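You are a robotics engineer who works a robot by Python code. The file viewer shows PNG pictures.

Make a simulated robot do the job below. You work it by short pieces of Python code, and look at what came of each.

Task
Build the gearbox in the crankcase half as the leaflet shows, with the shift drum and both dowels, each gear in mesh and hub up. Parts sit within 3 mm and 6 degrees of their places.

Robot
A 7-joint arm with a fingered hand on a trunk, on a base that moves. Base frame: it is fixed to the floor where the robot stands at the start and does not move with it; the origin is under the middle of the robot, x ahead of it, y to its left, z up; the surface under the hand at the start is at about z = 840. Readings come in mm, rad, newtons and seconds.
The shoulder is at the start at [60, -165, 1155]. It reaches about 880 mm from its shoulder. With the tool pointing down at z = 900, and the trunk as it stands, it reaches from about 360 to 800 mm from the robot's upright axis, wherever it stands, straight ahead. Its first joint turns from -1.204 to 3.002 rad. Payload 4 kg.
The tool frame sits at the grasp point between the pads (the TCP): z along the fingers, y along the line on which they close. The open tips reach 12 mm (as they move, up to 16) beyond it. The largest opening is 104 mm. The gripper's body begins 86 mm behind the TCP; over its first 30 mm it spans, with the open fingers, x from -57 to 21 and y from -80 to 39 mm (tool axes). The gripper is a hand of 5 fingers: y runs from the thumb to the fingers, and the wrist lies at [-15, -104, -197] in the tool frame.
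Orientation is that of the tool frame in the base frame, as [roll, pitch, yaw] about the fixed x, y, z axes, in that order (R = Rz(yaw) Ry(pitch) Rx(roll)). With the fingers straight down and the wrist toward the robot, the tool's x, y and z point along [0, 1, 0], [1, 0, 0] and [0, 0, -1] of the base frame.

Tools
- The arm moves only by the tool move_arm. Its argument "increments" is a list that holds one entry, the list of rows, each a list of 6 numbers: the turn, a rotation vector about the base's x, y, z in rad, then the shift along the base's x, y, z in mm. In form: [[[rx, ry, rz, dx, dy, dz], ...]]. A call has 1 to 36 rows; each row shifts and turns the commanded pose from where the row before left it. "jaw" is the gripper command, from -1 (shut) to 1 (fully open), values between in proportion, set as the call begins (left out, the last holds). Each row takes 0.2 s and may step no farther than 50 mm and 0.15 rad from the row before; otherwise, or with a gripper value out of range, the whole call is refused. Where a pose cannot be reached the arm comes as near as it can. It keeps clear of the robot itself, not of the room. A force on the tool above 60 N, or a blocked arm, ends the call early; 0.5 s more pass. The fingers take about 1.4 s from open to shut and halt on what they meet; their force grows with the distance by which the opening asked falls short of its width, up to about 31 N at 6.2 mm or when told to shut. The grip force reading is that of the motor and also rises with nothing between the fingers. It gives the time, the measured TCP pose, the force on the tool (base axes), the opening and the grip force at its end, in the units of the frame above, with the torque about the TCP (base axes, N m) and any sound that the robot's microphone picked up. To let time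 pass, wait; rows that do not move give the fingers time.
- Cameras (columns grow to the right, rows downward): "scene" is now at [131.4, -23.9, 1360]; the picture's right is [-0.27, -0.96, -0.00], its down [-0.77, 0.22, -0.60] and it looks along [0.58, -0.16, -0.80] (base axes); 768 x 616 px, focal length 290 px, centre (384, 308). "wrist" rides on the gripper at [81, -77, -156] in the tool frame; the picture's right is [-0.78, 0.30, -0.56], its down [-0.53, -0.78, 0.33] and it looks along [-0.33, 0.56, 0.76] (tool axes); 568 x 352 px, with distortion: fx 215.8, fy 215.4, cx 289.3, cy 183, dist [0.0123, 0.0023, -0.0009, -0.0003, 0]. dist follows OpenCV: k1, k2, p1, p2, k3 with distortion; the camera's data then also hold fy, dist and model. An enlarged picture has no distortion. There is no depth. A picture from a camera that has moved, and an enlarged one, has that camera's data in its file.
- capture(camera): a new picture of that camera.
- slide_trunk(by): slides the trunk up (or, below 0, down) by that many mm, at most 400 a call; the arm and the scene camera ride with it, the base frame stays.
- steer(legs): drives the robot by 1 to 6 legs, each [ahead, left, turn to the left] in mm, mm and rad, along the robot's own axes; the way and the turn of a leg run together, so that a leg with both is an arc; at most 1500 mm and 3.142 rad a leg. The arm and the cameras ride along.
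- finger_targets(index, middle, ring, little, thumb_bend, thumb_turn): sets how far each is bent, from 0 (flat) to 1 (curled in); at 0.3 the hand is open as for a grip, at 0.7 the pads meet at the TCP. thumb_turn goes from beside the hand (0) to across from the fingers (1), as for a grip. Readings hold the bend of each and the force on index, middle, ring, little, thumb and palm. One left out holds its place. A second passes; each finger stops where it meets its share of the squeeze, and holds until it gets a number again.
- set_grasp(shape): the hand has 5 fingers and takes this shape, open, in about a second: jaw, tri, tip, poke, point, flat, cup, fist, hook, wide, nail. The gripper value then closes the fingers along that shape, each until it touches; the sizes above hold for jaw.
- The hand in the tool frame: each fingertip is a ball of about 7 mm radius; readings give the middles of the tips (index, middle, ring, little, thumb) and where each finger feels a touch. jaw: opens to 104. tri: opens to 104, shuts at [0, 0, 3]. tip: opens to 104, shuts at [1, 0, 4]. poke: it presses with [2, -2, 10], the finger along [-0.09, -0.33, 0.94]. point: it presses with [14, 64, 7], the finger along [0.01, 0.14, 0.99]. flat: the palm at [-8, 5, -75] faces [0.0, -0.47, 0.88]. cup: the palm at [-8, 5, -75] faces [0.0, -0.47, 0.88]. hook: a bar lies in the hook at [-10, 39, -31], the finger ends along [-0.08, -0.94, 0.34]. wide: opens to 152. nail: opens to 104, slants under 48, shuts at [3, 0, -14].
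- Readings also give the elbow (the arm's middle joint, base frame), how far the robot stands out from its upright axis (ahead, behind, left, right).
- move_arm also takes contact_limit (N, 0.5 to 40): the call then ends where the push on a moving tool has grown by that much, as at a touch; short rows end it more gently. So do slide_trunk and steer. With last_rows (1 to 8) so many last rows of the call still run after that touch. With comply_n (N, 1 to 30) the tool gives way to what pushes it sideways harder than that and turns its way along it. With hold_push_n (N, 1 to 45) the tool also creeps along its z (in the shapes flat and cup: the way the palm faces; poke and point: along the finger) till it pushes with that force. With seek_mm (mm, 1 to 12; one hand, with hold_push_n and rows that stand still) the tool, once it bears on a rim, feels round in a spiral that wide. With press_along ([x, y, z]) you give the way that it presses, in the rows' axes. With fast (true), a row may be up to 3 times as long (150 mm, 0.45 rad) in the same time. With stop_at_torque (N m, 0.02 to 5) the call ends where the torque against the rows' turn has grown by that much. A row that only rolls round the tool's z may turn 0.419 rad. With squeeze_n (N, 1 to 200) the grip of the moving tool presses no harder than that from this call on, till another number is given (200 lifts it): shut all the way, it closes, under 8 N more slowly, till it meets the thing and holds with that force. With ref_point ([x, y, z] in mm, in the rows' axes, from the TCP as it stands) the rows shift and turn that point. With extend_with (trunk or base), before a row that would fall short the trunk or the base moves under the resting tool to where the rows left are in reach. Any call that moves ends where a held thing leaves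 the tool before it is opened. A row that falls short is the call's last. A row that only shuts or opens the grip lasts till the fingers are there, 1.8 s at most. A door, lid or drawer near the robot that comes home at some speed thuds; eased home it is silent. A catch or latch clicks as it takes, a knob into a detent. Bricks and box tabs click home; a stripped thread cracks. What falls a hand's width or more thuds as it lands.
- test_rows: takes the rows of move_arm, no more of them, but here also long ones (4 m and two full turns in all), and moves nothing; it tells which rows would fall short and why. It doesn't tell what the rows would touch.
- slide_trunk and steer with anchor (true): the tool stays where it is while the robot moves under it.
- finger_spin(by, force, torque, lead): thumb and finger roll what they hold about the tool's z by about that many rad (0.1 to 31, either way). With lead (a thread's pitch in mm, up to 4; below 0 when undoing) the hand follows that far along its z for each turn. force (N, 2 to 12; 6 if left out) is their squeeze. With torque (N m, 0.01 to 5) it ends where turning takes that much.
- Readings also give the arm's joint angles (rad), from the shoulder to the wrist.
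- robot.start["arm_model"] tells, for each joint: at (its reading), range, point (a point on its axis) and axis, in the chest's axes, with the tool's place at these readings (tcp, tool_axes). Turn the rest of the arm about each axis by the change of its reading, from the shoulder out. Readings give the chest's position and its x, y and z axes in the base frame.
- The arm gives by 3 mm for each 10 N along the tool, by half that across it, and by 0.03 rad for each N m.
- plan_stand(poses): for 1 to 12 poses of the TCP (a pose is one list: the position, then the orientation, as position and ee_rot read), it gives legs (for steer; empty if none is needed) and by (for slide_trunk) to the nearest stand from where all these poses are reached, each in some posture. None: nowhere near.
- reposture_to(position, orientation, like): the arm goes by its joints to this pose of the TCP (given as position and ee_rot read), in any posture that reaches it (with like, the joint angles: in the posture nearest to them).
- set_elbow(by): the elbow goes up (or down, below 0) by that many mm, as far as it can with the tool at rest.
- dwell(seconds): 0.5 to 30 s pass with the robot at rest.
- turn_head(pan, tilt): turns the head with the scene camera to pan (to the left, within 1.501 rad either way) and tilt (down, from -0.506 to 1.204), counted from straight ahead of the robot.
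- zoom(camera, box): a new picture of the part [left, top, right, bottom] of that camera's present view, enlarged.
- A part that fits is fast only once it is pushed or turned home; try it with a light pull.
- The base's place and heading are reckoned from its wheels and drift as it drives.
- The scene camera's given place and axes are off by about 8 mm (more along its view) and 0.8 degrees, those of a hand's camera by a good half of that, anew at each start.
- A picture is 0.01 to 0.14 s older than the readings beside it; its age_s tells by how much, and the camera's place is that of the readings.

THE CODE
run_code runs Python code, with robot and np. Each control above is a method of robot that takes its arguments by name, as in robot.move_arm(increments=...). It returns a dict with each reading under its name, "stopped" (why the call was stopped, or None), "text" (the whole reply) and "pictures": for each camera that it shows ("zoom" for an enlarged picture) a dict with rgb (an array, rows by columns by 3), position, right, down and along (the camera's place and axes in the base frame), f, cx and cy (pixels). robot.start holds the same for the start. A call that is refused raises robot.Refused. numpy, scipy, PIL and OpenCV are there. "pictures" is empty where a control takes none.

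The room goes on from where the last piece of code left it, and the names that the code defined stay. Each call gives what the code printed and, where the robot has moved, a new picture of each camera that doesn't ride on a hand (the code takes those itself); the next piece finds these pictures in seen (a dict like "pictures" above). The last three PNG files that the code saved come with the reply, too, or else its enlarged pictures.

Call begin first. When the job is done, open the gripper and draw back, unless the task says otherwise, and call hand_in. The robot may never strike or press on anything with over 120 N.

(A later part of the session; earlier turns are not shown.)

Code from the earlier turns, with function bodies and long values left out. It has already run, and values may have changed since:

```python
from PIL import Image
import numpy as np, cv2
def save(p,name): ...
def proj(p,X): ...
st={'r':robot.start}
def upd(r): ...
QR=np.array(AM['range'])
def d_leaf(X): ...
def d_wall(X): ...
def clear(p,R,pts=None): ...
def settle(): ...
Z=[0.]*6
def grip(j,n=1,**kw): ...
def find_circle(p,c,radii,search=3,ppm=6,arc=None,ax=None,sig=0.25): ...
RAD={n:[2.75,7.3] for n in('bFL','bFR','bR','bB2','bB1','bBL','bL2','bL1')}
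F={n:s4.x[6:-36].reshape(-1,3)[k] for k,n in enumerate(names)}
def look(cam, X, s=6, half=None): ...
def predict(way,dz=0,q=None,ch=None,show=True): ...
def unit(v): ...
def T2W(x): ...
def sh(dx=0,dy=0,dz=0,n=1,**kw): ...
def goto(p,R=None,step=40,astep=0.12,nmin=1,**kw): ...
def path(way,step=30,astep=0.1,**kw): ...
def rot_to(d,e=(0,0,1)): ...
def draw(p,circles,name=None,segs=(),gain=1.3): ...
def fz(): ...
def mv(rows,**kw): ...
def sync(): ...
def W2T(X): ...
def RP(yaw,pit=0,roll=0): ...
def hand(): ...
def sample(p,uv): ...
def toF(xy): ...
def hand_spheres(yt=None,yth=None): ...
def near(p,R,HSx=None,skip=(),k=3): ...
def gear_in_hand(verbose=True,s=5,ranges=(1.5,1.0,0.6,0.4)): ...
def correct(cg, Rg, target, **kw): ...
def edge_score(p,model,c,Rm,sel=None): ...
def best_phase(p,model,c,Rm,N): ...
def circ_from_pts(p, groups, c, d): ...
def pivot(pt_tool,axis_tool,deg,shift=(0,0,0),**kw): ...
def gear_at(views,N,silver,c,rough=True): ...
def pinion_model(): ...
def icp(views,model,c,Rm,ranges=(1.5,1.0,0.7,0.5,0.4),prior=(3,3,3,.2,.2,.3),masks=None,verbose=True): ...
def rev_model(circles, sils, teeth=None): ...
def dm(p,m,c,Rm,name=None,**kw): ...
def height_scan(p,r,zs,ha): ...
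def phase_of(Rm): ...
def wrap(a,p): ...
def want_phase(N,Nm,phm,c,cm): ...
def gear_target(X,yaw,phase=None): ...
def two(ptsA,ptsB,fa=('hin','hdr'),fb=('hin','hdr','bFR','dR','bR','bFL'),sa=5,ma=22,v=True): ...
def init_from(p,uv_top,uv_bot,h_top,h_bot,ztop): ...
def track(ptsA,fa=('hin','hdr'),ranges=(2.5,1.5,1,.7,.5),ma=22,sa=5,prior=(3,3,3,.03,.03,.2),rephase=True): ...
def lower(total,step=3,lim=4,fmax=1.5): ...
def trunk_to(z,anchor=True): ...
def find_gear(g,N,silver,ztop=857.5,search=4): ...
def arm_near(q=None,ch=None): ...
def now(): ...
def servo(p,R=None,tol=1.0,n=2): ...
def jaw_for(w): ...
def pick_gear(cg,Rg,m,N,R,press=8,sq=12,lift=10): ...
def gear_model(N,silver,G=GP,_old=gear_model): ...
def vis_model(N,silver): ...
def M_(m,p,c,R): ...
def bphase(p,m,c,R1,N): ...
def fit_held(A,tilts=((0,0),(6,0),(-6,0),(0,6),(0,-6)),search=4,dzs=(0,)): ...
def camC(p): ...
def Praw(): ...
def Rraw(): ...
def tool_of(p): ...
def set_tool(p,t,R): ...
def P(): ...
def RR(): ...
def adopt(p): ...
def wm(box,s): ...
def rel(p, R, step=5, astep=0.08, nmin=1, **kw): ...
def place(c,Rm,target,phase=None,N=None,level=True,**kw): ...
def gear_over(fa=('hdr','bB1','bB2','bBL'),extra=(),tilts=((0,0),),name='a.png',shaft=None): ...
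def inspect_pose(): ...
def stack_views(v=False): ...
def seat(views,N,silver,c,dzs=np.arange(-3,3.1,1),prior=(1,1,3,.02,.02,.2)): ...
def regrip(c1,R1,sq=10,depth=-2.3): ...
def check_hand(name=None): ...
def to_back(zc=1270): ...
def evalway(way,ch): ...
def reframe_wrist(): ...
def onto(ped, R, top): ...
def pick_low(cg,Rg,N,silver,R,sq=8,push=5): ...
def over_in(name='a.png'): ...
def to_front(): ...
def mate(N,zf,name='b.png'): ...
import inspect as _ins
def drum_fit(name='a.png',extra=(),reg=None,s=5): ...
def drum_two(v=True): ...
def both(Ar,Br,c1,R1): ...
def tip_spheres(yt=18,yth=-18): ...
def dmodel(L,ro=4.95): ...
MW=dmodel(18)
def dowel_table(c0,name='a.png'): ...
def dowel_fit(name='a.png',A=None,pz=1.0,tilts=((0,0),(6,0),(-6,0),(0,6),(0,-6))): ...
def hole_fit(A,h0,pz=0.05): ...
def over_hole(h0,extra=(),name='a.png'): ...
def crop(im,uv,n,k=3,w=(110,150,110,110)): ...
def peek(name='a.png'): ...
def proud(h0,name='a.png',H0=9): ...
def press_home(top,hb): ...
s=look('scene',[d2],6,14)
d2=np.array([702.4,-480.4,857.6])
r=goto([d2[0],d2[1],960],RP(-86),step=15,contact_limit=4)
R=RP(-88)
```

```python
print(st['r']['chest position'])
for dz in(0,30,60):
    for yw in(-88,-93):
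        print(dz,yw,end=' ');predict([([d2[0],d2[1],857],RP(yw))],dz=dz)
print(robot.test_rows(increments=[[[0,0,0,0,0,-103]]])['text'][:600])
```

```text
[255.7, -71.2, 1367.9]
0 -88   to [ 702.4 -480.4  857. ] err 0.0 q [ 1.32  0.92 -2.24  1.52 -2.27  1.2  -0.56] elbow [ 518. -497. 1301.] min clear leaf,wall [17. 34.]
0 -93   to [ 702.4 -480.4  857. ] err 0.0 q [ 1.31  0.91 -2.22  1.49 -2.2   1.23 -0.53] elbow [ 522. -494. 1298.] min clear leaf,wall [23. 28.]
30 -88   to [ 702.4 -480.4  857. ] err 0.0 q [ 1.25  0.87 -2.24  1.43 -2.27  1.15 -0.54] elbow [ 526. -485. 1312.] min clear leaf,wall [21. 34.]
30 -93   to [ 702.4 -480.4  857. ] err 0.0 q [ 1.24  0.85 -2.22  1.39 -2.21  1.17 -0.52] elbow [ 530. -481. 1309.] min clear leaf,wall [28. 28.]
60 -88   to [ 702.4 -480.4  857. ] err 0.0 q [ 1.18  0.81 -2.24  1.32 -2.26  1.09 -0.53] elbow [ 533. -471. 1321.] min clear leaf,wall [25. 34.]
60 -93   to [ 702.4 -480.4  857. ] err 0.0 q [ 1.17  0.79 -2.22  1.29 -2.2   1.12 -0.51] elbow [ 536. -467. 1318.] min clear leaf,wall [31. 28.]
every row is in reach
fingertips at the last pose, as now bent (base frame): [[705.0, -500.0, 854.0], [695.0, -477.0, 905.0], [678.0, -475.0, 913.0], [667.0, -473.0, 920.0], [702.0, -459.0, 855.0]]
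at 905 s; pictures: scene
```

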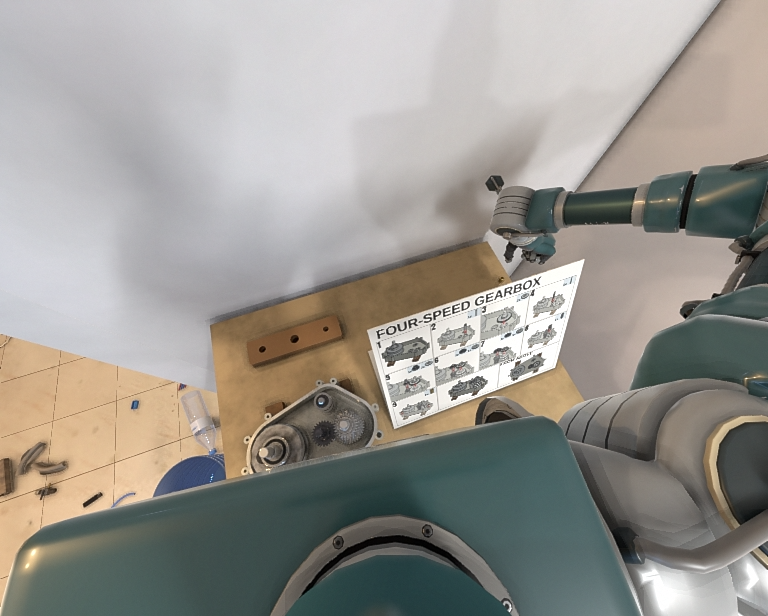

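```python
trunk_to(1410);now();R=RP(-92)
r=goto([d2[0],d2[1],925],R,step=12,contact_limit=4);now();print(st['r']['chest position'])
r=goto([d2[0],d2[1],886],R,step=12,contact_limit=4);settle();now();print(st['r']['chest position'])
A=look('wrist',[d2,d2-[0,0,18],T2W([0,0,0])],6,22)
c,sc=find_circle(A,d2,[3.5],5);cw,Rc=icp([A],MW,c,np.eye(3),ranges=(.8,.5,.4),prior=(2,2,.05,.002,.002,.01));print(cw,sc);dm(A,MW,cw,Rc,'a.png',gain=1.5)
predict([(np.r_[cw[:2],857],R)])
```

```text
trunk None [257.0, -69.0, 1412.3] [ 702.5 -479.9  960.5]
q [1.45, 1.045, -2.222, 1.7, -2.281, 1.307, -0.644] elbow [496.1, -517.7, 1376.3] clear [62. 38.] [(429, 'out'), (433, 'drum')]
q [1.316, 0.972, -2.152, 1.569, -2.251, 1.293, -0.559] elbow [504.1, -500.5, 1354.9] clear [56. 30.] [(421, 'out'), (423, 'drum')]
[257.9, -70.3, 1414.9]
q [1.227, 0.909, -2.15, 1.459, -2.264, 1.222, -0.534] elbow [517.3, -491.2, 1332.3] clear [37. 31.] [(411, 'drum'), (411, 'out')]
[257.9, -70.3, 1414.9]
  fit c [ 701.49 -481.21  857.59] tilt deg [0. 0.] phase -0.0 inl 59 / 74
[ 701.49 -481.21  857.59] 0.8929452896118164
  to [ 701.49 -481.21  857.  ] err 0.0 q [ 1.16  0.85 -2.15  1.35 -2.25  1.16 -0.54] elbow [ 526. -479. 1309.] min clear leaf,wall [25. 30.]
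at 910 s; pictures: scene, a.png
```

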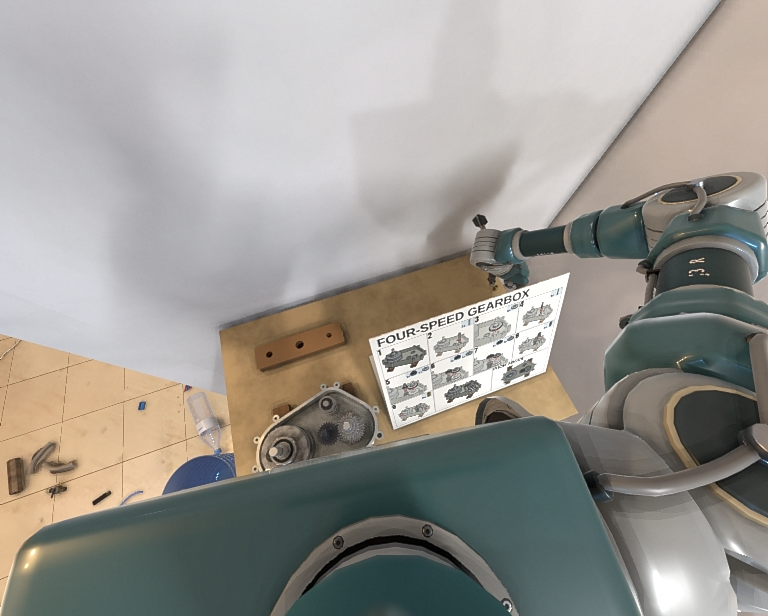

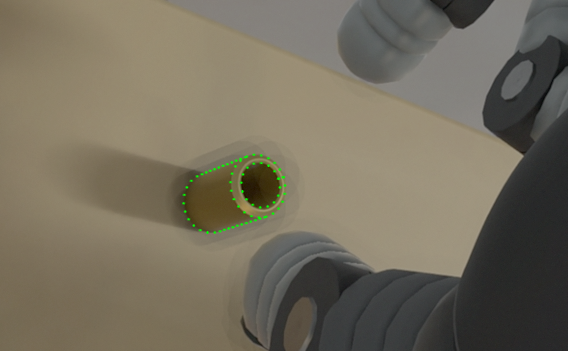

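```python
PIN=np.array([0.5,0.0,-1.3])
r=rel(cw-R@PIN,R,step=5,contact_limit=2);print(r['stopped']);grip(jaw_for(18));settle();now();print(st['r']['fingertips'][0],st['r']['fingertips'][4],st['r']['grip_width'])
A2,c=dowel_table(cw)
```

```text
None
q [1.159, 0.852, -2.145, 1.356, -2.255, 1.168, -0.538] elbow [524.6, -475.6, 1313.0] clear [25. 30.] [(405, 'drum'), (406, 'out')]
[-0.2, 15.9, 4.0] [0.2, -16.6, 3.4] 16.6
  fit c [ 702.45 -482.07  857.59] tilt deg [-0.  0.] phase 0.0 inl 66 / 74
tool [-0.45  0.44 -1.56] sc 0.86
at 914 s; pictures: scene, a.png
```

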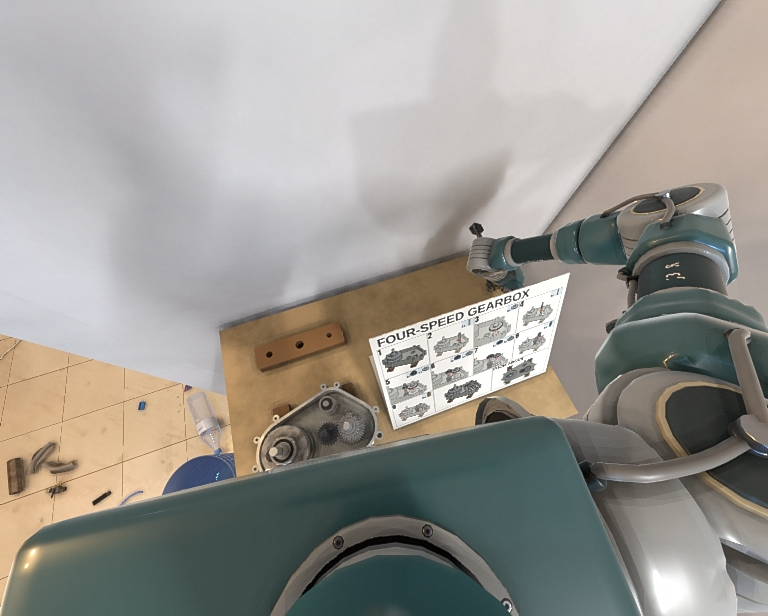

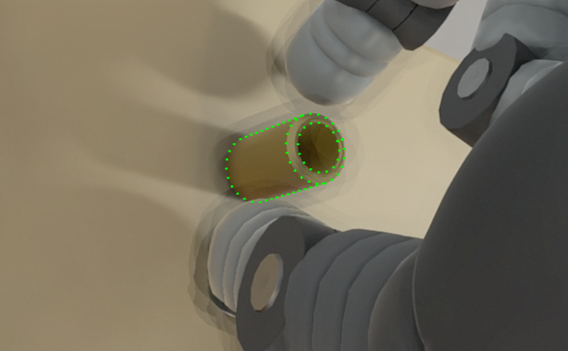

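```python
d=RR()@np.array([-0.8,0.2,0.0]);sh(*d,2);settle()
A2,c=dowel_table(c,None)
grip(jaw_for(13));r=mv([Z]*9,jaw=-1,squeeze_n=5);hand()
WH=dict(c=W2T(c),R=RR().T);WZ=float(WH['c'][2])
A,c1,R1=dowel_fit('b.png',pz=0.05)
sh(0,0,7,4);hand();WH['c'][2]=WZ;A,c1,R1=dowel_fit('a.png',pz=0.05)
upd(robot.dwell(seconds=5));hand();WH['c'][2]=WZ;A,c1,R1=dowel_fit('a.png',pz=0.05)
```

```text
fit c [ 702.36 -481.45  857.59] tilt deg [-0. -0.] phase 0.0 inl 61 / 74
tool [ 0.51 -0.29 -1.54] sc 0.86
  w 2.3 F 5.3 [5.7, 0.0, 0.1, 0.0, 5.8, 0.0] tips [[0.5, 9.4, 4.7], [-8.0, -2.1, -56.8], [-0.2, -10.7, 3.9]] touch [[2.0, 4.0, 5.1], None, None, None, [0.4, -5.4, 3.8]]
  dowel in hand [ 0.43  1.44 -1.3 ] tilt(tool) [0.1 1.5] | world [ 702.22 -483.16  857.34] [ 0.3 -1.7] sc 0.68 0.65
  w 2.3 F 5.2 [5.8, 0.1, 0.1, 0.0, 5.7, 0.0] tips [[0.5, 9.4, 4.7], [-8.0, -2.1, -56.8], [-0.2, -10.7, 3.9]] touch [[0.5, 4.0, 4.8], None, None, None, [1.4, -4.5, 2.5]]
  dowel in hand [ 0.41  1.45 -1.29] tilt(tool) [0.1 1.6] | world [ 701.49 -482.34  863.99] [ 0.2 -1.7] sc 0.71 0.7
  w 2.3 F 4.5 [5.9, 0.0, 0.0, 0.0, 5.9, 0.1] tips [[0.5, 9.4, 4.7], [-8.0, -2.1, -56.8], [-0.2, -10.7, 3.9]] touch [[0.7, 3.2, 4.8], None, None, None, [1.7, -4.5, 2.4]]
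  dowel in hand [ 0.68  1.46 -1.29] tilt(tool) [-0.1  1.8] | world [ 701.64 -482.36  863.9 ] [ 0.1 -1.9] sc 0.7 0.69
at 924 s; pictures: scene, b.png, a.png
```

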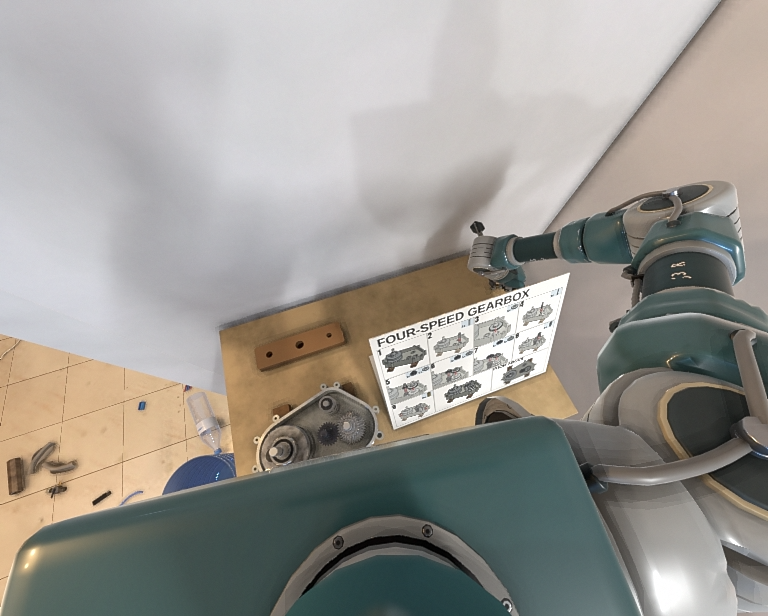

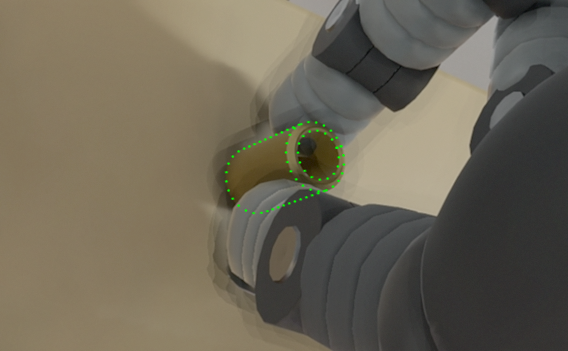

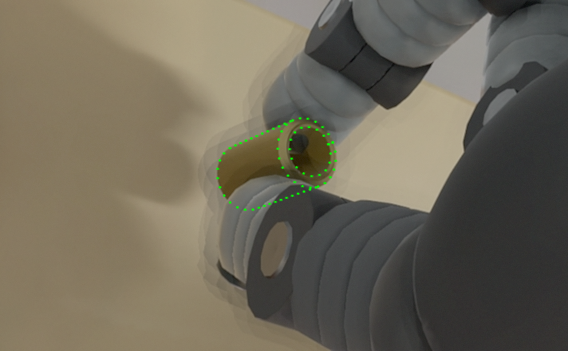

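```python
way=[([702,-478,960],RP(-88)),([697,-470,1050],RP(-80)),([690,-330,1150],RP(-66)),([665,-150,1170],RP(-52)),([660,15,1130],RP(-40)),([660,15,1070],RP(-35))]
predict(way);sync()
r=path(way[:2],step=18,astep=0.06);now();hand()
r=path(way[2:],step=24,astep=0.06);now();hand()
WH['c'][2]=WZ;A,c1,R1=dowel_fit('a.png',pz=0.05)
```

```text
to [ 702 -478  960] err 0.0 q [ 1.39  1.04 -2.15  1.68 -2.28  1.34 -0.64] elbow [ 493. -520. 1370.] min clear leaf,wall [37. 31.]
  to [ 697 -470 1050] err 0.0 q [ 1.59  1.21 -2.13  1.92 -2.3   1.47 -0.82] elbow [ 449. -546. 1406.] min clear leaf,wall [51. 38.]
  to [ 690 -330 1150] err 0.0 q [ 1.75  1.03 -2.01  2.23 -2.14  1.75 -0.78] elbow [ 501. -518. 1438.] min clear leaf,wall [54. 50.]
  to [ 665 -150 1170] err 0.0 q [ 1.7   0.51 -1.86  2.25 -1.95  1.89 -0.52] elbow [ 617. -386. 1446.] min clear leaf,wall [108.  64.]
  to [ 660   15 1130] err 0.0 q [ 1.58  0.03 -1.85  1.94 -1.99  1.87 -0.54] elbow [ 654. -227. 1413.] min clear leaf,wall [108.  81.]
  to [ 660   15 1070] err 0.0 q [ 1.5   0.02 -1.98  1.9  -2.13  1.76 -0.57] elbow [ 653. -223. 1384.] min clear leaf,wall [114.  78.]
q [1.58, 1.213, -2.114, 1.929, -2.302, 1.478, -0.826] elbow [446.2, -543.5, 1404.1] clear [50. 51.] [(437, 'in'), (444, 'out')]
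  w 2.3 F 4.6 [5.9, 0.0, 0.0, 0.1, 5.8, 0.0] tips [[0.5, 9.4, 4.7], [-8.0, -2.1, -56.8], [-0.2, -10.7, 3.9]] touch [[0.7, 3.9, 5.0], None, None, None, [2.0, -5.3, 3.2]]
q [1.616, -0.026, -2.065, 1.918, -2.039, 1.649, -0.501] elbow [652.3, -207.1, 1419.6] clear [114.  79.] [(259, 'in'), (262, 'cshaft')]
  w 2.1 F 3.2 [4.2, 0.0, 0.1, 0.0, 3.9, 0.0] tips [[0.5, 9.4, 4.7], [-8.5, -3.5, -54.1], [-0.2, -10.7, 3.9]] touch [[2.4, 4.2, 5.3], None, None, None, [1.6, -6.0, 3.6]]
  dowel in hand [ 1.24  1.08 -1.29] tilt(tool) [0.4 1.6] | world [ 662.4    15.55 1073.05] [ 1.7 -0.8] sc 0.65 0.61
at 932 s; pictures: scene, a.png
```

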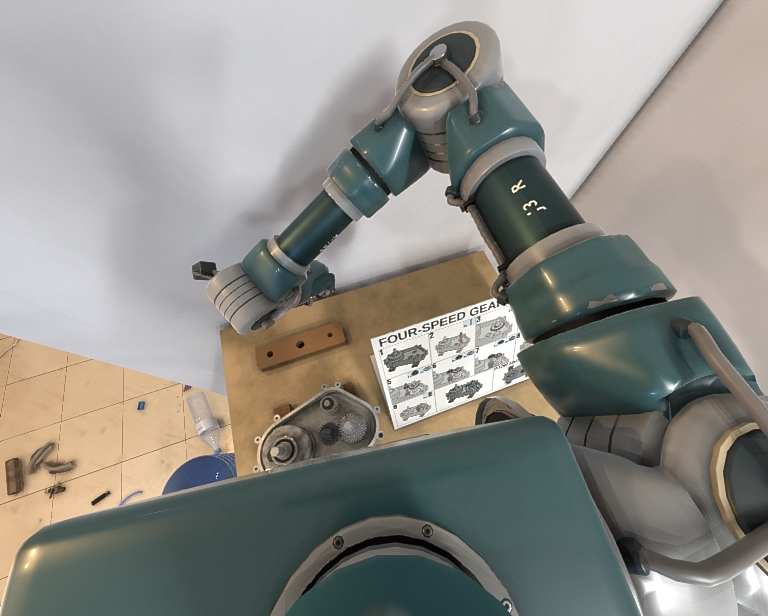

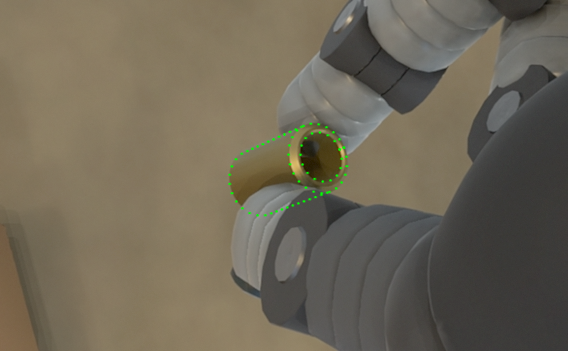

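```python
pt=np.array([645,54,890.]);Rh=RP(-40);print(near(pt,Rh,tip_spheres(12,-12),k=3));predict([(pt+[0,0,90],Rh),(pt,Rh)])
sync();r=path([(pt+[0,0,90],Rh),(pt+[0,0,10],Rh)],step=25);sh(0,0,-10,2,contact_limit=2);now()
def xchk():
    A=look('wrist',[T2W([0,0,0]),T2W([0,0,18])],6,20);c0=np.array(WH['c']);c0[2]=-1.3
    c,sc=find_circle(A,T2W(c0),[3.5],2.5);print('t',st['r']['time'],'top',W2T(c).round(2),round(sc,2),st['r']['finger forces'][0],st['r']['finger forces'][4],st['r']['grip_width']);return A
for i in range(4):
    A=xchk();upd(robot.dwell(seconds=3))
A=xchk();save(A,'a.png')
```

```text
[(12.3, 8, 'stand4'), (12.3, 8, 'stand5'), (12.4, 0, 'stand6')]
  to [645.  54. 980.] err 0.0 q [ 1.4  -0.2  -2.17  1.64 -2.1   1.61 -0.42] elbow [ 638. -150. 1346.] min clear leaf,wall [116.  80.]
  to [645.  54. 890.] err 0.0 q [ 1.21 -0.25 -2.3   1.4  -2.21  1.49 -0.43] elbow [ 615. -134. 1287.] min clear leaf,wall [81. 91.]
q [0.833, -0.054, -1.826, 1.403, -2.749, 1.777, -0.773] elbow [560.4, -194.3, 1181.3] clear [ 5. 94.] [(117, 'cshaft'), (119, 'drum')]
t 935.5 top [ 1.44  0.99 -1.3 ] 0.87 4.1 4.0 2.1
t 938.5 top [ 1.43  0.98 -1.3 ] 0.87 4.1 4.0 2.1
t 941.5 top [ 1.43  0.97 -1.3 ] 0.87 4.0 4.0 2.1
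t 944.5 top [ 1.43  0.98 -1.3 ] 0.87 4.0 4.0 2.1
t 947.5 top [ 1.44  0.98 -1.3 ] 0.87 4.2 4.0 2.1
at 948 s; pictures: scene, a.png
```

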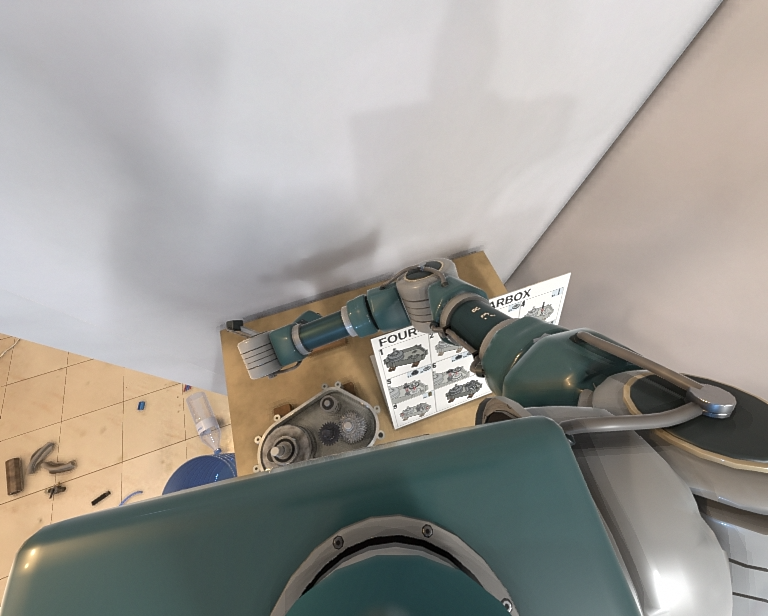

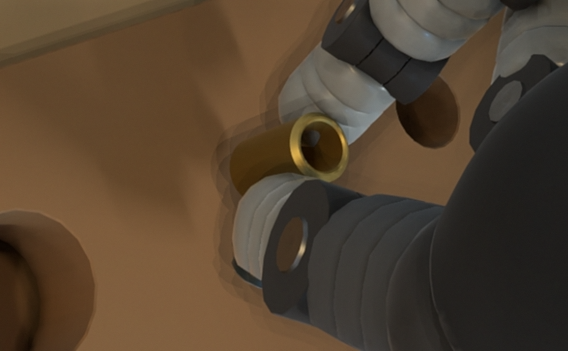

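```python
r=sh(0,0,12,3,contact_limit=3);now()
r=upd(robot.set_elbow(by=80));print(r['stopped']);now();sync()
r=sh(0,0,60,3);now();r=sh(0,0,60,3);now();sync()
r=goto([660,15,1070],RP(-35),step=25);now();hand();print(st['r']['chest position'])
s=look('scene',[F['LD'],F['LA']],4,15);Image.fromarray(draw(s,[(F['LD'],3),(F['LA'],3)])).save('a.png')
```

```text
q [0.85, -0.049, -1.817, 1.435, -2.737, 1.803, -0.773] elbow [566.2, -196.9, 1187.0] clear [13. 93.] [(123, 'cshaft'), (129, 'drum')]
None
q [1.138, -0.176, -2.164, 1.44, -2.334, 1.616, -0.497] elbow [610.1, -159.1, 1263.5] clear [70. 93.] [(124, 'cshaft'), (130, 'drum')]
q [1.121, -0.08, -1.955, 1.6, -2.419, 1.82, -0.592] elbow [613.3, -188.7, 1257.8] clear [85. 93.] [(161, 'cshaft'), (173, 'in')]
q [1.112, -0.037, -1.785, 1.723, -2.45, 1.993, -0.674] elbow [616.1, -199.2, 1263.2] clear [106.  93.] [(207, 'cshaft'), (219, 'in')]
q [1.356, 0.073, -1.85, 1.916, -2.265, 1.895, -0.667] elbow [646.2, -240.3, 1335.6] clear [113.  80.] [(259, 'in'), (261, 'cshaft')]
  w 3.2 F 3.1 [3.4, 0.0, 0.1, 0.0, 3.4, 0.0] tips [[0.5, 9.4, 4.7], [-8.2, -3.4, -52.9], [0.1, -11.6, 2.6]] touch [[2.1, 4.4, 4.2], None, None, None, [1.8, -4.8, 3.6]]
[258.1, -67.4, 1415.8]
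at 953 s; pictures: scene, a.png
```

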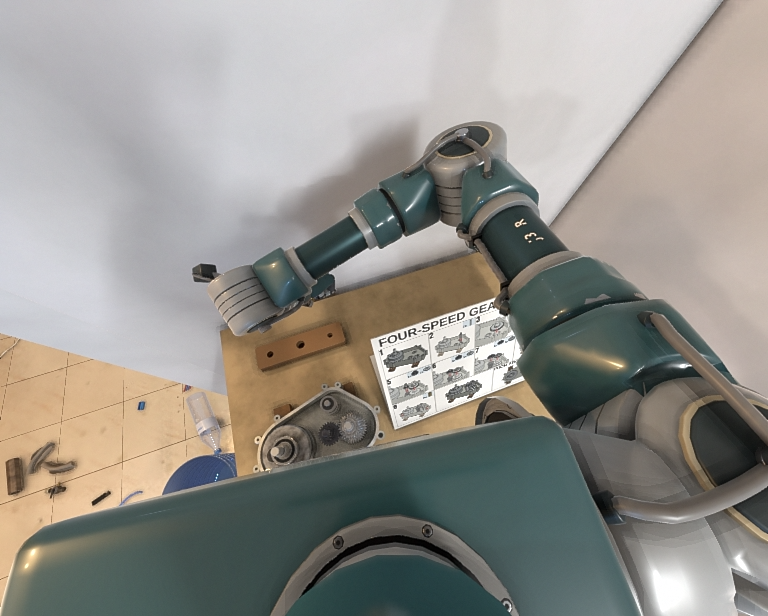

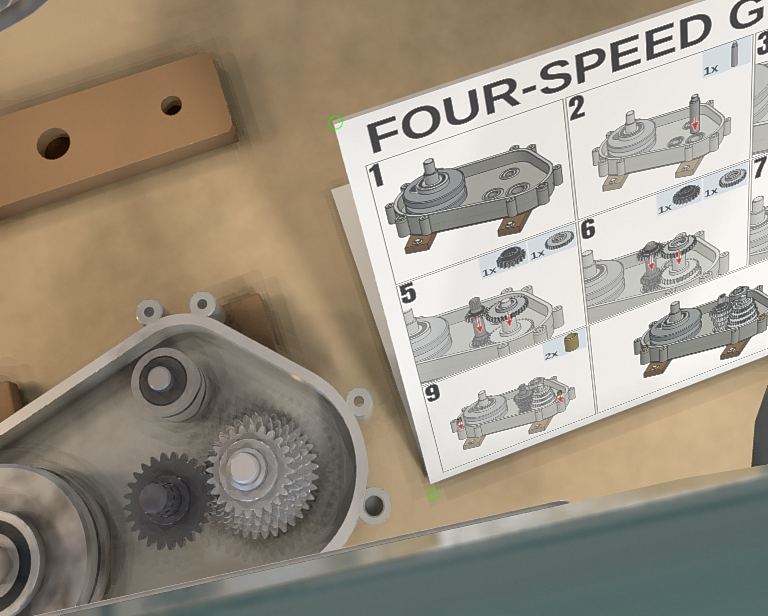

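```python
mv([Z],squeeze_n=6);hand()
r=upd(robot.set_elbow(by=40));now();sync()
to_back();hand();xchk()
sync();goto([500,0,1085],RP(-20));now()
x,y,h=st['r']['robot x, y, heading']
r=upd(robot.steer(legs=[[-115-x,-66-y,-h]]));sync();print(r['stopped'],r['robot x, y, heading'],P());now();hand()
upd(robot.turn_head(pan=0.0,tilt=0.9));sync()
goto([435,0,1085],RP(0));settle();reframe_wrist();now();xchk();print(st['r']['chest position'])
```

```text
w 3.2 F 3.4 [3.4, 0.0, 0.0, 0.0, 3.3, 0.0] tips [[0.5, 9.4, 4.7], [-8.2, -3.4, -52.9], [0.1, -11.6, 2.6]] touch [[2.2, 4.3, 4.3], None, None, None, [1.7, -4.6, 2.9]]
q [1.484, 0.028, -1.965, 1.913, -2.15, 1.775, -0.572] elbow [653.8, -224.7, 1379.5] clear [113.  81.] [(258, 'in'), (260, 'cshaft')]
None [15.0, -67.1, -0.001] [ 416.4   15.4 1071.2]
trunk None [17.3, -67.9, 1273.0] [ 418.4   16.8 1071.5]
q [1.702, 0.082, -1.682, 2.016, -1.88, 1.948, -0.665] elbow [411.4, -241.0, 1315.5] clear [ 92. 319.] [(223, 'cshaft'), (230, 'in')]
  w 3.2 F 3.3 [3.4, 0.0, 0.0, 0.1, 3.3, 0.0] tips [[0.5, 9.4, 4.7], [-8.2, -3.4, -52.9], [0.1, -11.6, 2.6]] touch [[2.2, 2.8, 3.5], None, None, None, [2.0, -5.0, 3.2]]
t 960.7 top [ 1.67  1.23 -1.3 ] 0.86 3.4 3.3 3.2
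q [1.845, 0.22, -1.812, 1.927, -1.96, 1.614, -1.077] elbow [398.0, -287.8, 1358.3] clear [ 47. 236.] [(228, 'in'), (235, 'cshaft')]
None [-116.0, -66.0, 0.004] [ 370.5    1.  1082.4]
q [1.845, 0.222, -1.812, 1.925, -1.962, 1.613, -1.077] elbow [266.7, -285.3, 1359.1] clear [122. 363.] [(259, 'in'), (261, 'cshaft')]
  w 1.2 F 2.5 [3.8, 0.1, 0.0, 0.1, 3.7, 0.0] tips [[0.5, 9.4, 4.7], [-7.8, -2.9, -54.3], [0.1, -10.8, 4.3]] touch [[1.5, 4.0, 4.8], None, None, None, [2.1, -5.0, 3.6]]
frame [ 2.2   0.87 -3.66] n 6 res [0.2 0.3 0.5 0.3 0.2 0.2]
q [1.826, 0.319, -1.827, 1.798, -2.04, 1.312, -1.548] elbow [262.2, -318.3, 1346.3] clear [ 88. 300.] [(245, 'in'), (259, 'cshaft')]
t 967.1 top [ 1.94  1.9  -1.3 ] 0.83 4.2 4.0 2.9
[-113.2, -68.0, 1272.7]
at 967 s; pictures: scene, 1744_zoom.png, 1745_zoom.png, 1747_zoom.png
```

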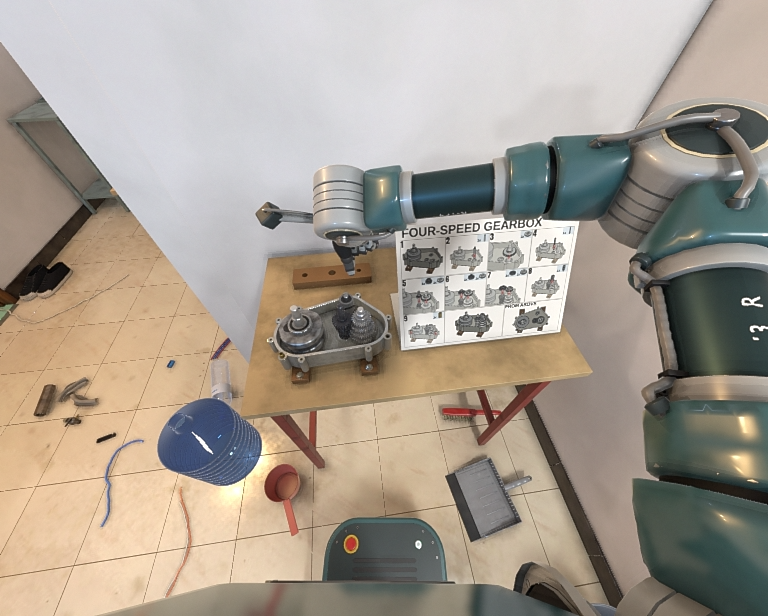

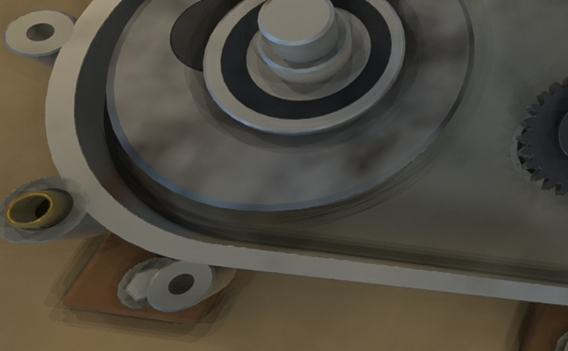

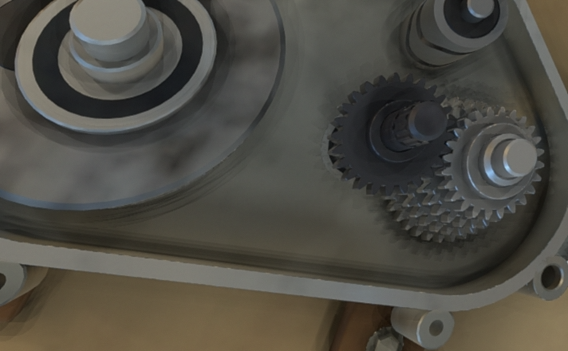

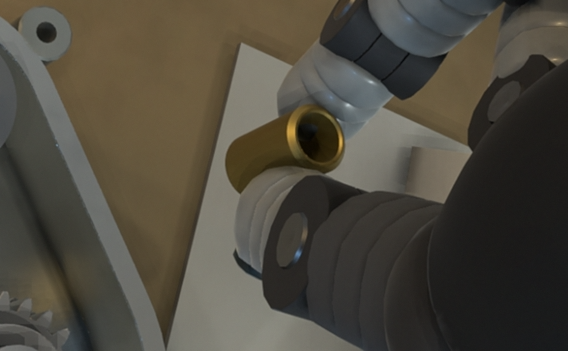

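```python
HS=tip_spheres(14,-14)
WH['c']=np.array([1.9,1.9,-1.3]);WZ=-1.3;A,c1,R1=dowel_fit('b.png',pz=0.05)
dr=F['dR'].copy();Rt=RP(-40);Rt=rot_to(Rt@WH['R'][:,2])@Rt;pt=np.r_[dr[:2],919+18+22]-Rt@WH['c']
print([near(pt+[0,0,z],Rt,tip_spheres(18,-18),skip=('dR','rim'),k=3) for z in(40,0,-28)])
way=[(pt+[-5,0,90],Rt),(pt,Rt)];predict(way+[(pt-[0,0,28],Rt)])
```

```text
dowel in hand [ 1.8   1.97 -1.3 ] tilt(tool) [-0.   3.9] | world [ 438.96    2.02 1087.4 ] [3.7 0.1] sc 0.76 0.7
[[(50.6, 8, 'g24'), (51.7, 8, 'outtip'), (51.9, 8, 'h24')], [(26.2, 8, 'rim'), (35.1, 8, 'g24'), (35.8, 8, 'bFR')], [(0.2, 8, 'rim'), (18.1, 9, 'bFR'), (27.5, 1, 'leaf')]]
  to [ 377.95  -72.51 1047.56] err 0.0 q [ 1.77  0.3  -1.89  1.95 -2.    1.76 -0.81] elbow [ 269. -314. 1333.] min clear leaf,wall [ 81. 317.]
  to [382.95 -72.51 957.56] err 0.0 q [ 1.62  0.26 -2.01  1.87 -2.16  1.66 -0.74] elbow [ 277. -300. 1281.] min clear leaf,wall [ 43. 382.]
  to [382.95 -72.51 929.56] err 0.0 q [ 1.57  0.24 -2.05  1.83 -2.2   1.64 -0.72] elbow [ 278. -294. 1264.] min clear leaf,wall [ 30. 382.]
at 967 s; pictures: b.png
```

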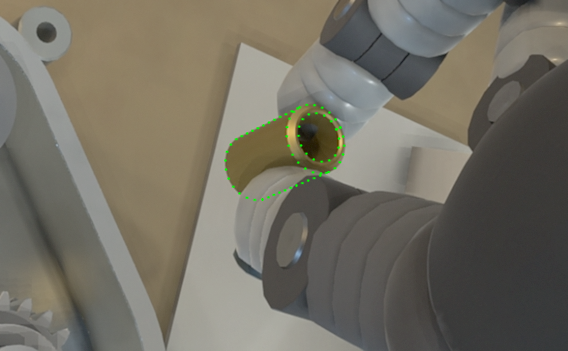

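```python
sync();r=path(way,step=20,astep=0.08);settle();hand();now()
A,h,c1,R1,foot=over_hole(dr,extra=[F['bR']])
```

```text
w 2.2 F 2.9 [3.6, 0.0, 0.1, 0.0, 3.4, 0.0] tips [[0.5, 9.4, 4.7], [-8.5, -3.4, -52.7], [0.9, -11.8, 2.9]] touch [[2.5, 4.2, 3.7], None, None, None, [1.9, -4.2, 3.6]]
q [1.621, 0.255, -2.009, 1.88, -2.155, 1.676, -0.724] elbow [276.2, -301.6, 1278.0] clear [ 48. 386.] [(144, 'in'), (165, 'cshaft')]
  hole [384.41 -73.54 918.82] 0.67 [384.34 -73.37 918.83] 0.59
  dowel in hand [ 2.18  1.34 -1.34] tilt(tool) [0.2 2.2] | world [384.2  -71.01 959.12] [-1.1  1.1] sc 0.72 0.7
  foot-hole [ 0.22  2.01 22.3 ]
at 972 s; pictures: scene, a.png
```

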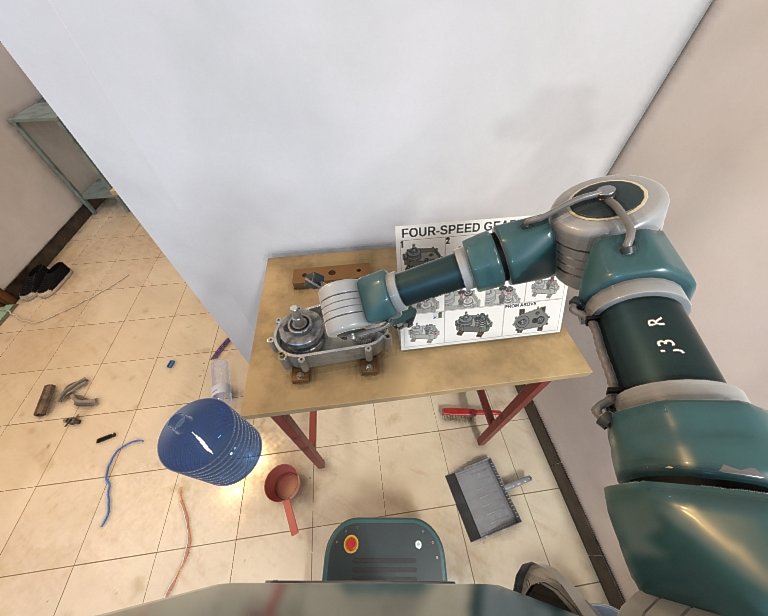

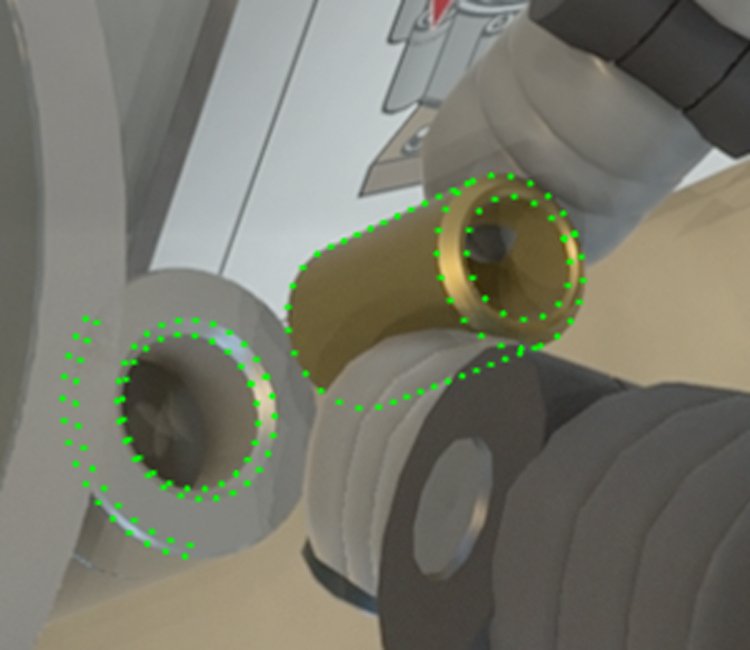

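```python
WZ=-0.4;WH['c'][2]=WZ;_,c1,R1=dowel_fit(None,A=A,pz=0.05)
place(c1,R1,h+[0,0,18+5],step=4,contact_limit=2);settle();hand()
A,h2,c1,R1,foot=over_hole(h,extra=[F['bR']])
```

```text
dowel in hand [ 1.7   1.82 -0.38] tilt(tool) [0.  2.4] | world [384.3  -71.73 958.18] [-1.2  0.9] sc 0.72 0.62
  w 2.2 F 3.0 [3.5, 0.0, 0.0, 0.1, 3.5, 0.1] tips [[0.5, 9.4, 4.7], [-8.5, -3.4, -52.7], [0.9, -11.8, 2.9]] touch [[1.8, 4.0, 4.4], None, None, None, [2.3, -4.9, 4.1]]
  hole [384.82 -73.94 918.83] 0.3 [384.73 -73.65 918.83] 0.27
  dowel in hand [ 1.72  1.82 -0.41] tilt(tool) [-0.5  2.4] | world [384.91 -74.24 941.8 ] [-0.3 -0.2] sc 0.69 0.58
  foot-hole [ 0.26 -0.52  4.97]
at 973 s; pictures: scene, a.png
```

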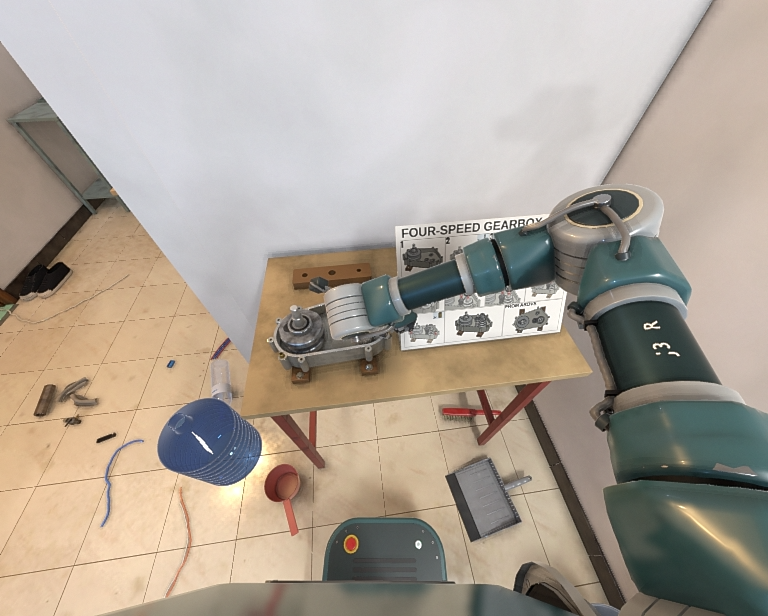

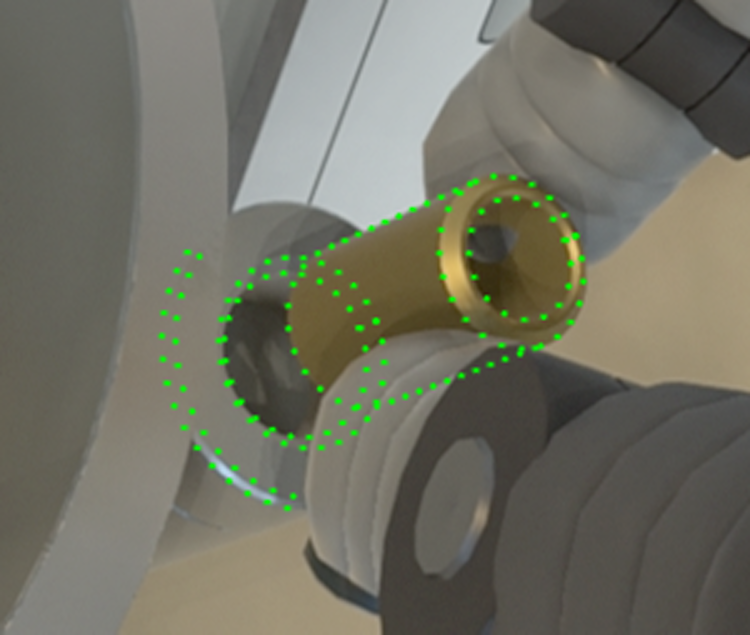

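```python
sh(-0.25,0.45,-2,2,contact_limit=2)
Mb=rev_model([(5.9,0,70),(5.1,-0.8,50),(8.9,0,100)],[])
def peek(name='a.png'):
    A=look('wrist',[T2W([0,0,0]),dr,F['bR']],6,22);b,sb=find_circle(A,F['bR'],RAD['bR'],3);hb=b+peek.d
    c,sc=find_circle(A,T2W(WH['c']),[3.5],3);v=unit(c-A['position']);t=np.linalg.lstsq(v[:2,None],(hb-c)[:2],rcond=None)[0][0];top=c+t*v
    print('  boss',hb,round(sb,2),'top if plumb: height',round(top[2]-hb[2],1),'side',(top-hb)[:2].round(2),'| in tool',W2T(top),W2T(c),'sc',round(sc,2))
    crop((255*(A['rgb']/255.)**(1/1.5)).astype(np.uint8),proj(A,hb).astype(int),name);return A
b,sb=find_circle(A,F['bR'],RAD['bR'],3);peek.d=h2-b;print(peek.d,sb,F['dR']-F['bR'])
for i in range(5):
    r=sh(0,0,-1.2,2,contact_limit=2);f=fz();print(P(),f,r['stopped'],st['r']['finger forces']);A=peek()
    if r['stopped'] or f[2]>1.0: break
```

```text
[-54.5    2.15   0.02] 0.5303092002868652 [-54.39   2.36   0.01]
[381.9 -72.4 937.5] [ 0.21  0.08 -0.25] None [3.5, 0.0, 0.0, 0.0, 3.5, 0.0]
  boss [383.73 -71.61 918.83] 0.53 top if plumb: height 19.1 side [1.03 0.13] | in tool [ 2.16  1.46 -0.93] [ 1.9   1.72 -0.41] sc 0.65
[381.5 -73.6 935.5] [-0.3  -0.13 -0.09] None [3.9, 0.1, 0.1, 0.0, 3.8, 0.1]
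  boss [383.6  -72.45 918.83] 0.54 top if plumb: height 17.8 side [1.05 0.13] | in tool [ 2.09  1.66 -0.94] [ 1.82  1.93 -0.4 ] sc 0.66
[381.4 -71.9 935.6] [-0.17  0.03 -0.09] None [3.8, 0.0, 0.1, 0.0, 3.7, 0.0]
  boss [383.84 -72.52 918.83] 0.54 top if plumb: height 17.0 side [0.46 0.06] | in tool [1.4  2.26 0.15] [ 1.69  1.98 -0.4 ] sc 0.67
[381.1 -72.5 934.5] [ 0.44 -0.14  0.64] None [4.4, 0.1, 0.0, 0.0, 3.6, 0.0]
  boss [384.53 -73.04 918.83] 0.52 top if plumb: height 16.1 side [-0.4  -0.05] | in tool [ 1.5   2.36 -0.17] [ 1.62  2.24 -0.39] sc 0.66
[380.9 -72.4 933.1] [ 0.43 -0.99  1.7 ] None [5.2, 0.1, 0.1, 0.0, 4.2, 0.1]
  boss [383.25 -71.65 918.83] 0.52 top if plumb: height 16.3 side [0.38 0.05] | in tool [ 2.4   1.98 -2.45] [ 1.33  3.06 -0.35] sc 0.66
at 982 s; pictures: scene, a.png
```

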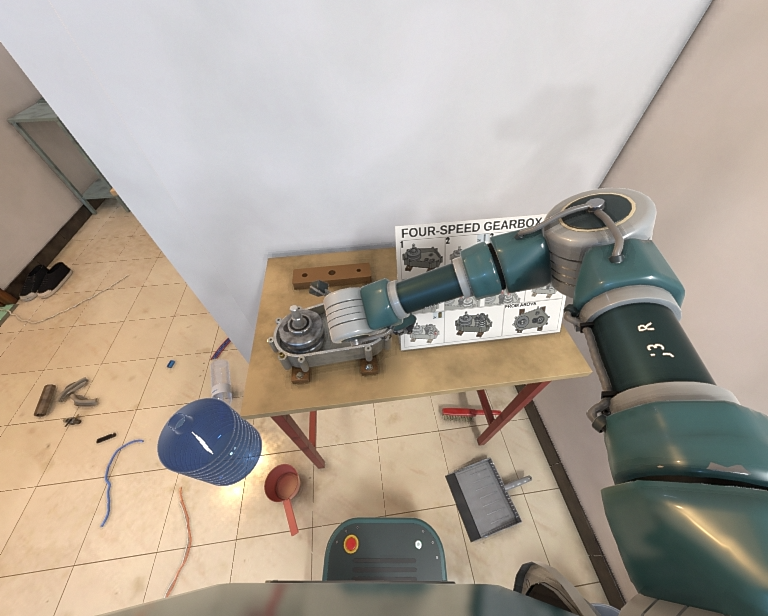

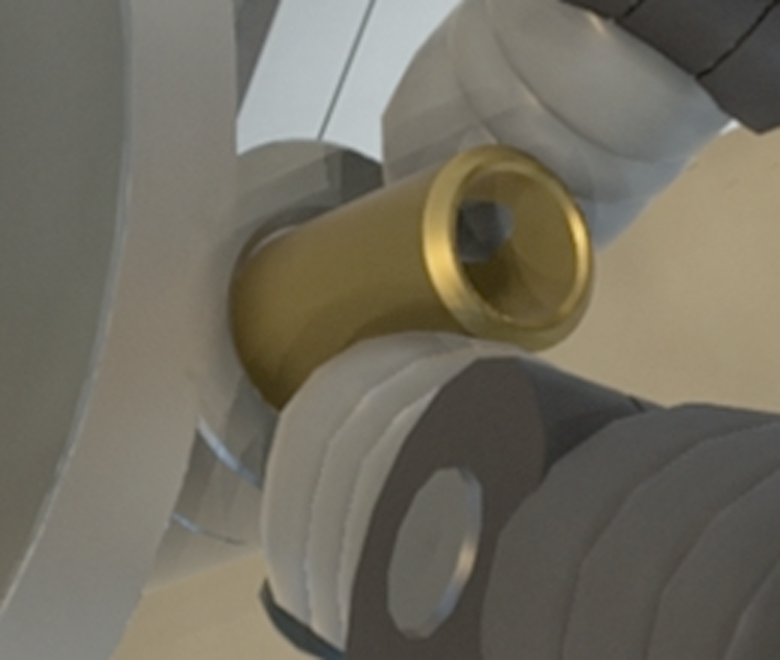

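```python
sh(0.25,-0.6,0.3,1);f=fz();print(P(),f,st['r']['finger forces']);A=peek()
sh(0,0,-0.8,1,contact_limit=2);f=fz();print(P(),f,st['r']['finger forces']);A=peek()
```

```text
[382.6 -73.5 934.1] [ 0.21 -0.25  0.1 ] [4.0, 0.0, 0.1, 0.1, 4.0, 0.0]
  boss [384.87 -72.88 918.83] 0.54 top if plumb: height 15.5 side [0.5  0.06] | in tool [ 2.19  1.74 -0.63] [ 2.07  1.86 -0.41] sc 0.63
[382.6 -74.4 932.6] [-0.14 -0.24  0.1 ] [3.9, 0.0, 0.0, 0.0, 3.9, 0.0]
  boss [384.45 -72.7  918.83] 0.55 top if plumb: height 14.8 side [0.73 0.09] | in tool [ 2.43  1.57 -1.13] [ 2.05  1.94 -0.4 ] sc 0.65
at 985 s; pictures: scene, a.png
```

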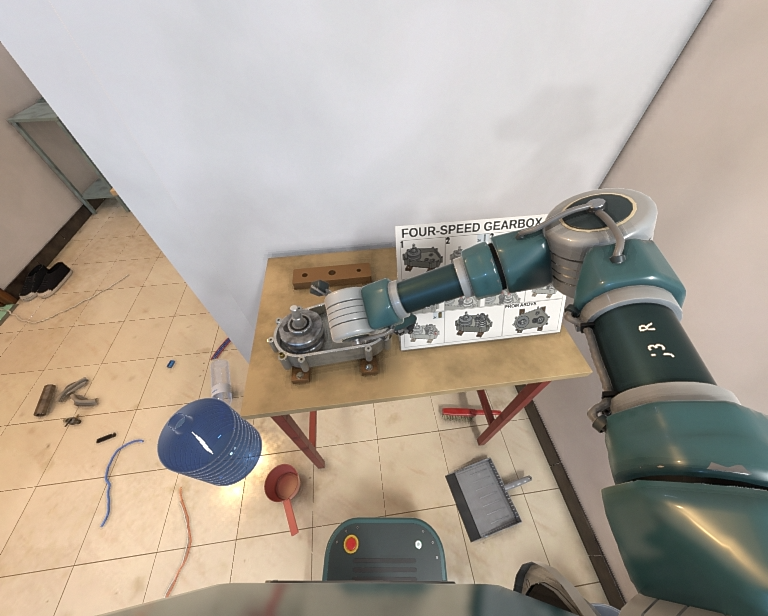

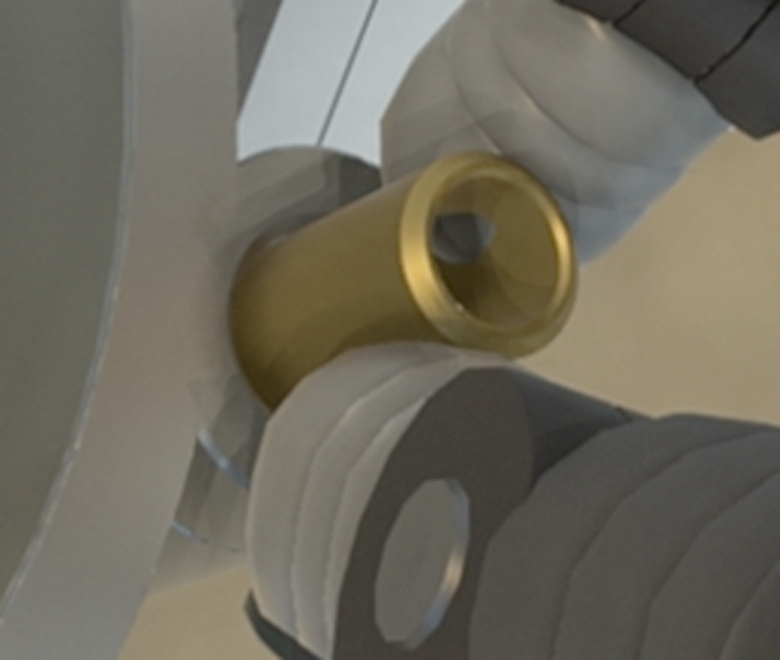

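```python
for i in range(3):
    r=sh(0,0,-0.9,1,contact_limit=2);f=fz();print(P(),f,r['stopped'],st['r']['finger forces']);A=peek('b.png')
    if r['stopped'] or f[2]>1.2: break
if f[2]<=1.2 or i>=1:
    grip(jaw_for(20));hand();r=sh(0,0,25,5,contact_limit=3);settle();now()
    Mb=rev_model([(5.9,0,90),(8.9,0,130)],[]);A,hb,top=proud(h2)
```

```text
[381.2 -72.7 931.4] [-0.29 -0.12 -0.09] None [4.0, 0.0, 0.0, 0.0, 3.9, 0.1]
  boss [383.83 -73.05 918.83] 0.54 top if plumb: height 13.3 side [0.49 0.06] | in tool [ 2.12  1.8  -0.6 ] [ 2.02  1.9  -0.4 ] sc 0.65
[381.2 -72.7 931. ] [-0.25 -0.27  0.42] None [4.0, 0.0, 0.1, 0.0, 4.0, 0.1]
  boss [383.81 -73.02 918.83] 0.55 top if plumb: height 12.9 side [0.5  0.06] | in tool [ 2.13  1.77 -0.63] [ 2.01  1.89 -0.4 ] sc 0.67
[381.1 -74.4 930.1] [-0.21 -0.47  0.57] None [4.5, 0.0, 0.1, 0.0, 4.4, 0.0]
  boss [383.92 -73.02 918.83] 0.55 top if plumb: height 12.7 side [0.74 0.1 ] | in tool [ 2.37  1.59 -1.01] [ 2.06  1.9  -0.4 ] sc 0.64
  w 21.3 F 0.0 [0.0, 0.0, 0.0, 0.0, 0.0, 0.0] tips [[-0.1, 17.7, 4.1], [-9.7, -3.3, -48.9], [-0.7, -17.6, 2.5]] touch [None, None, None, None, None]
q [1.62, 0.271, -2.004, 1.878, -2.145, 1.655, -0.744] elbow [280.2, -304.3, 1278.7] clear [ 46. 385.] [(143, 'in'), (165, 'cshaft')]
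  boss [383.87 -72.89 918.83] top if plumb: height 9.7 side [-0.08 -0.01] sc 0.78
at 992 s; pictures: scene, b.png, a.png
```

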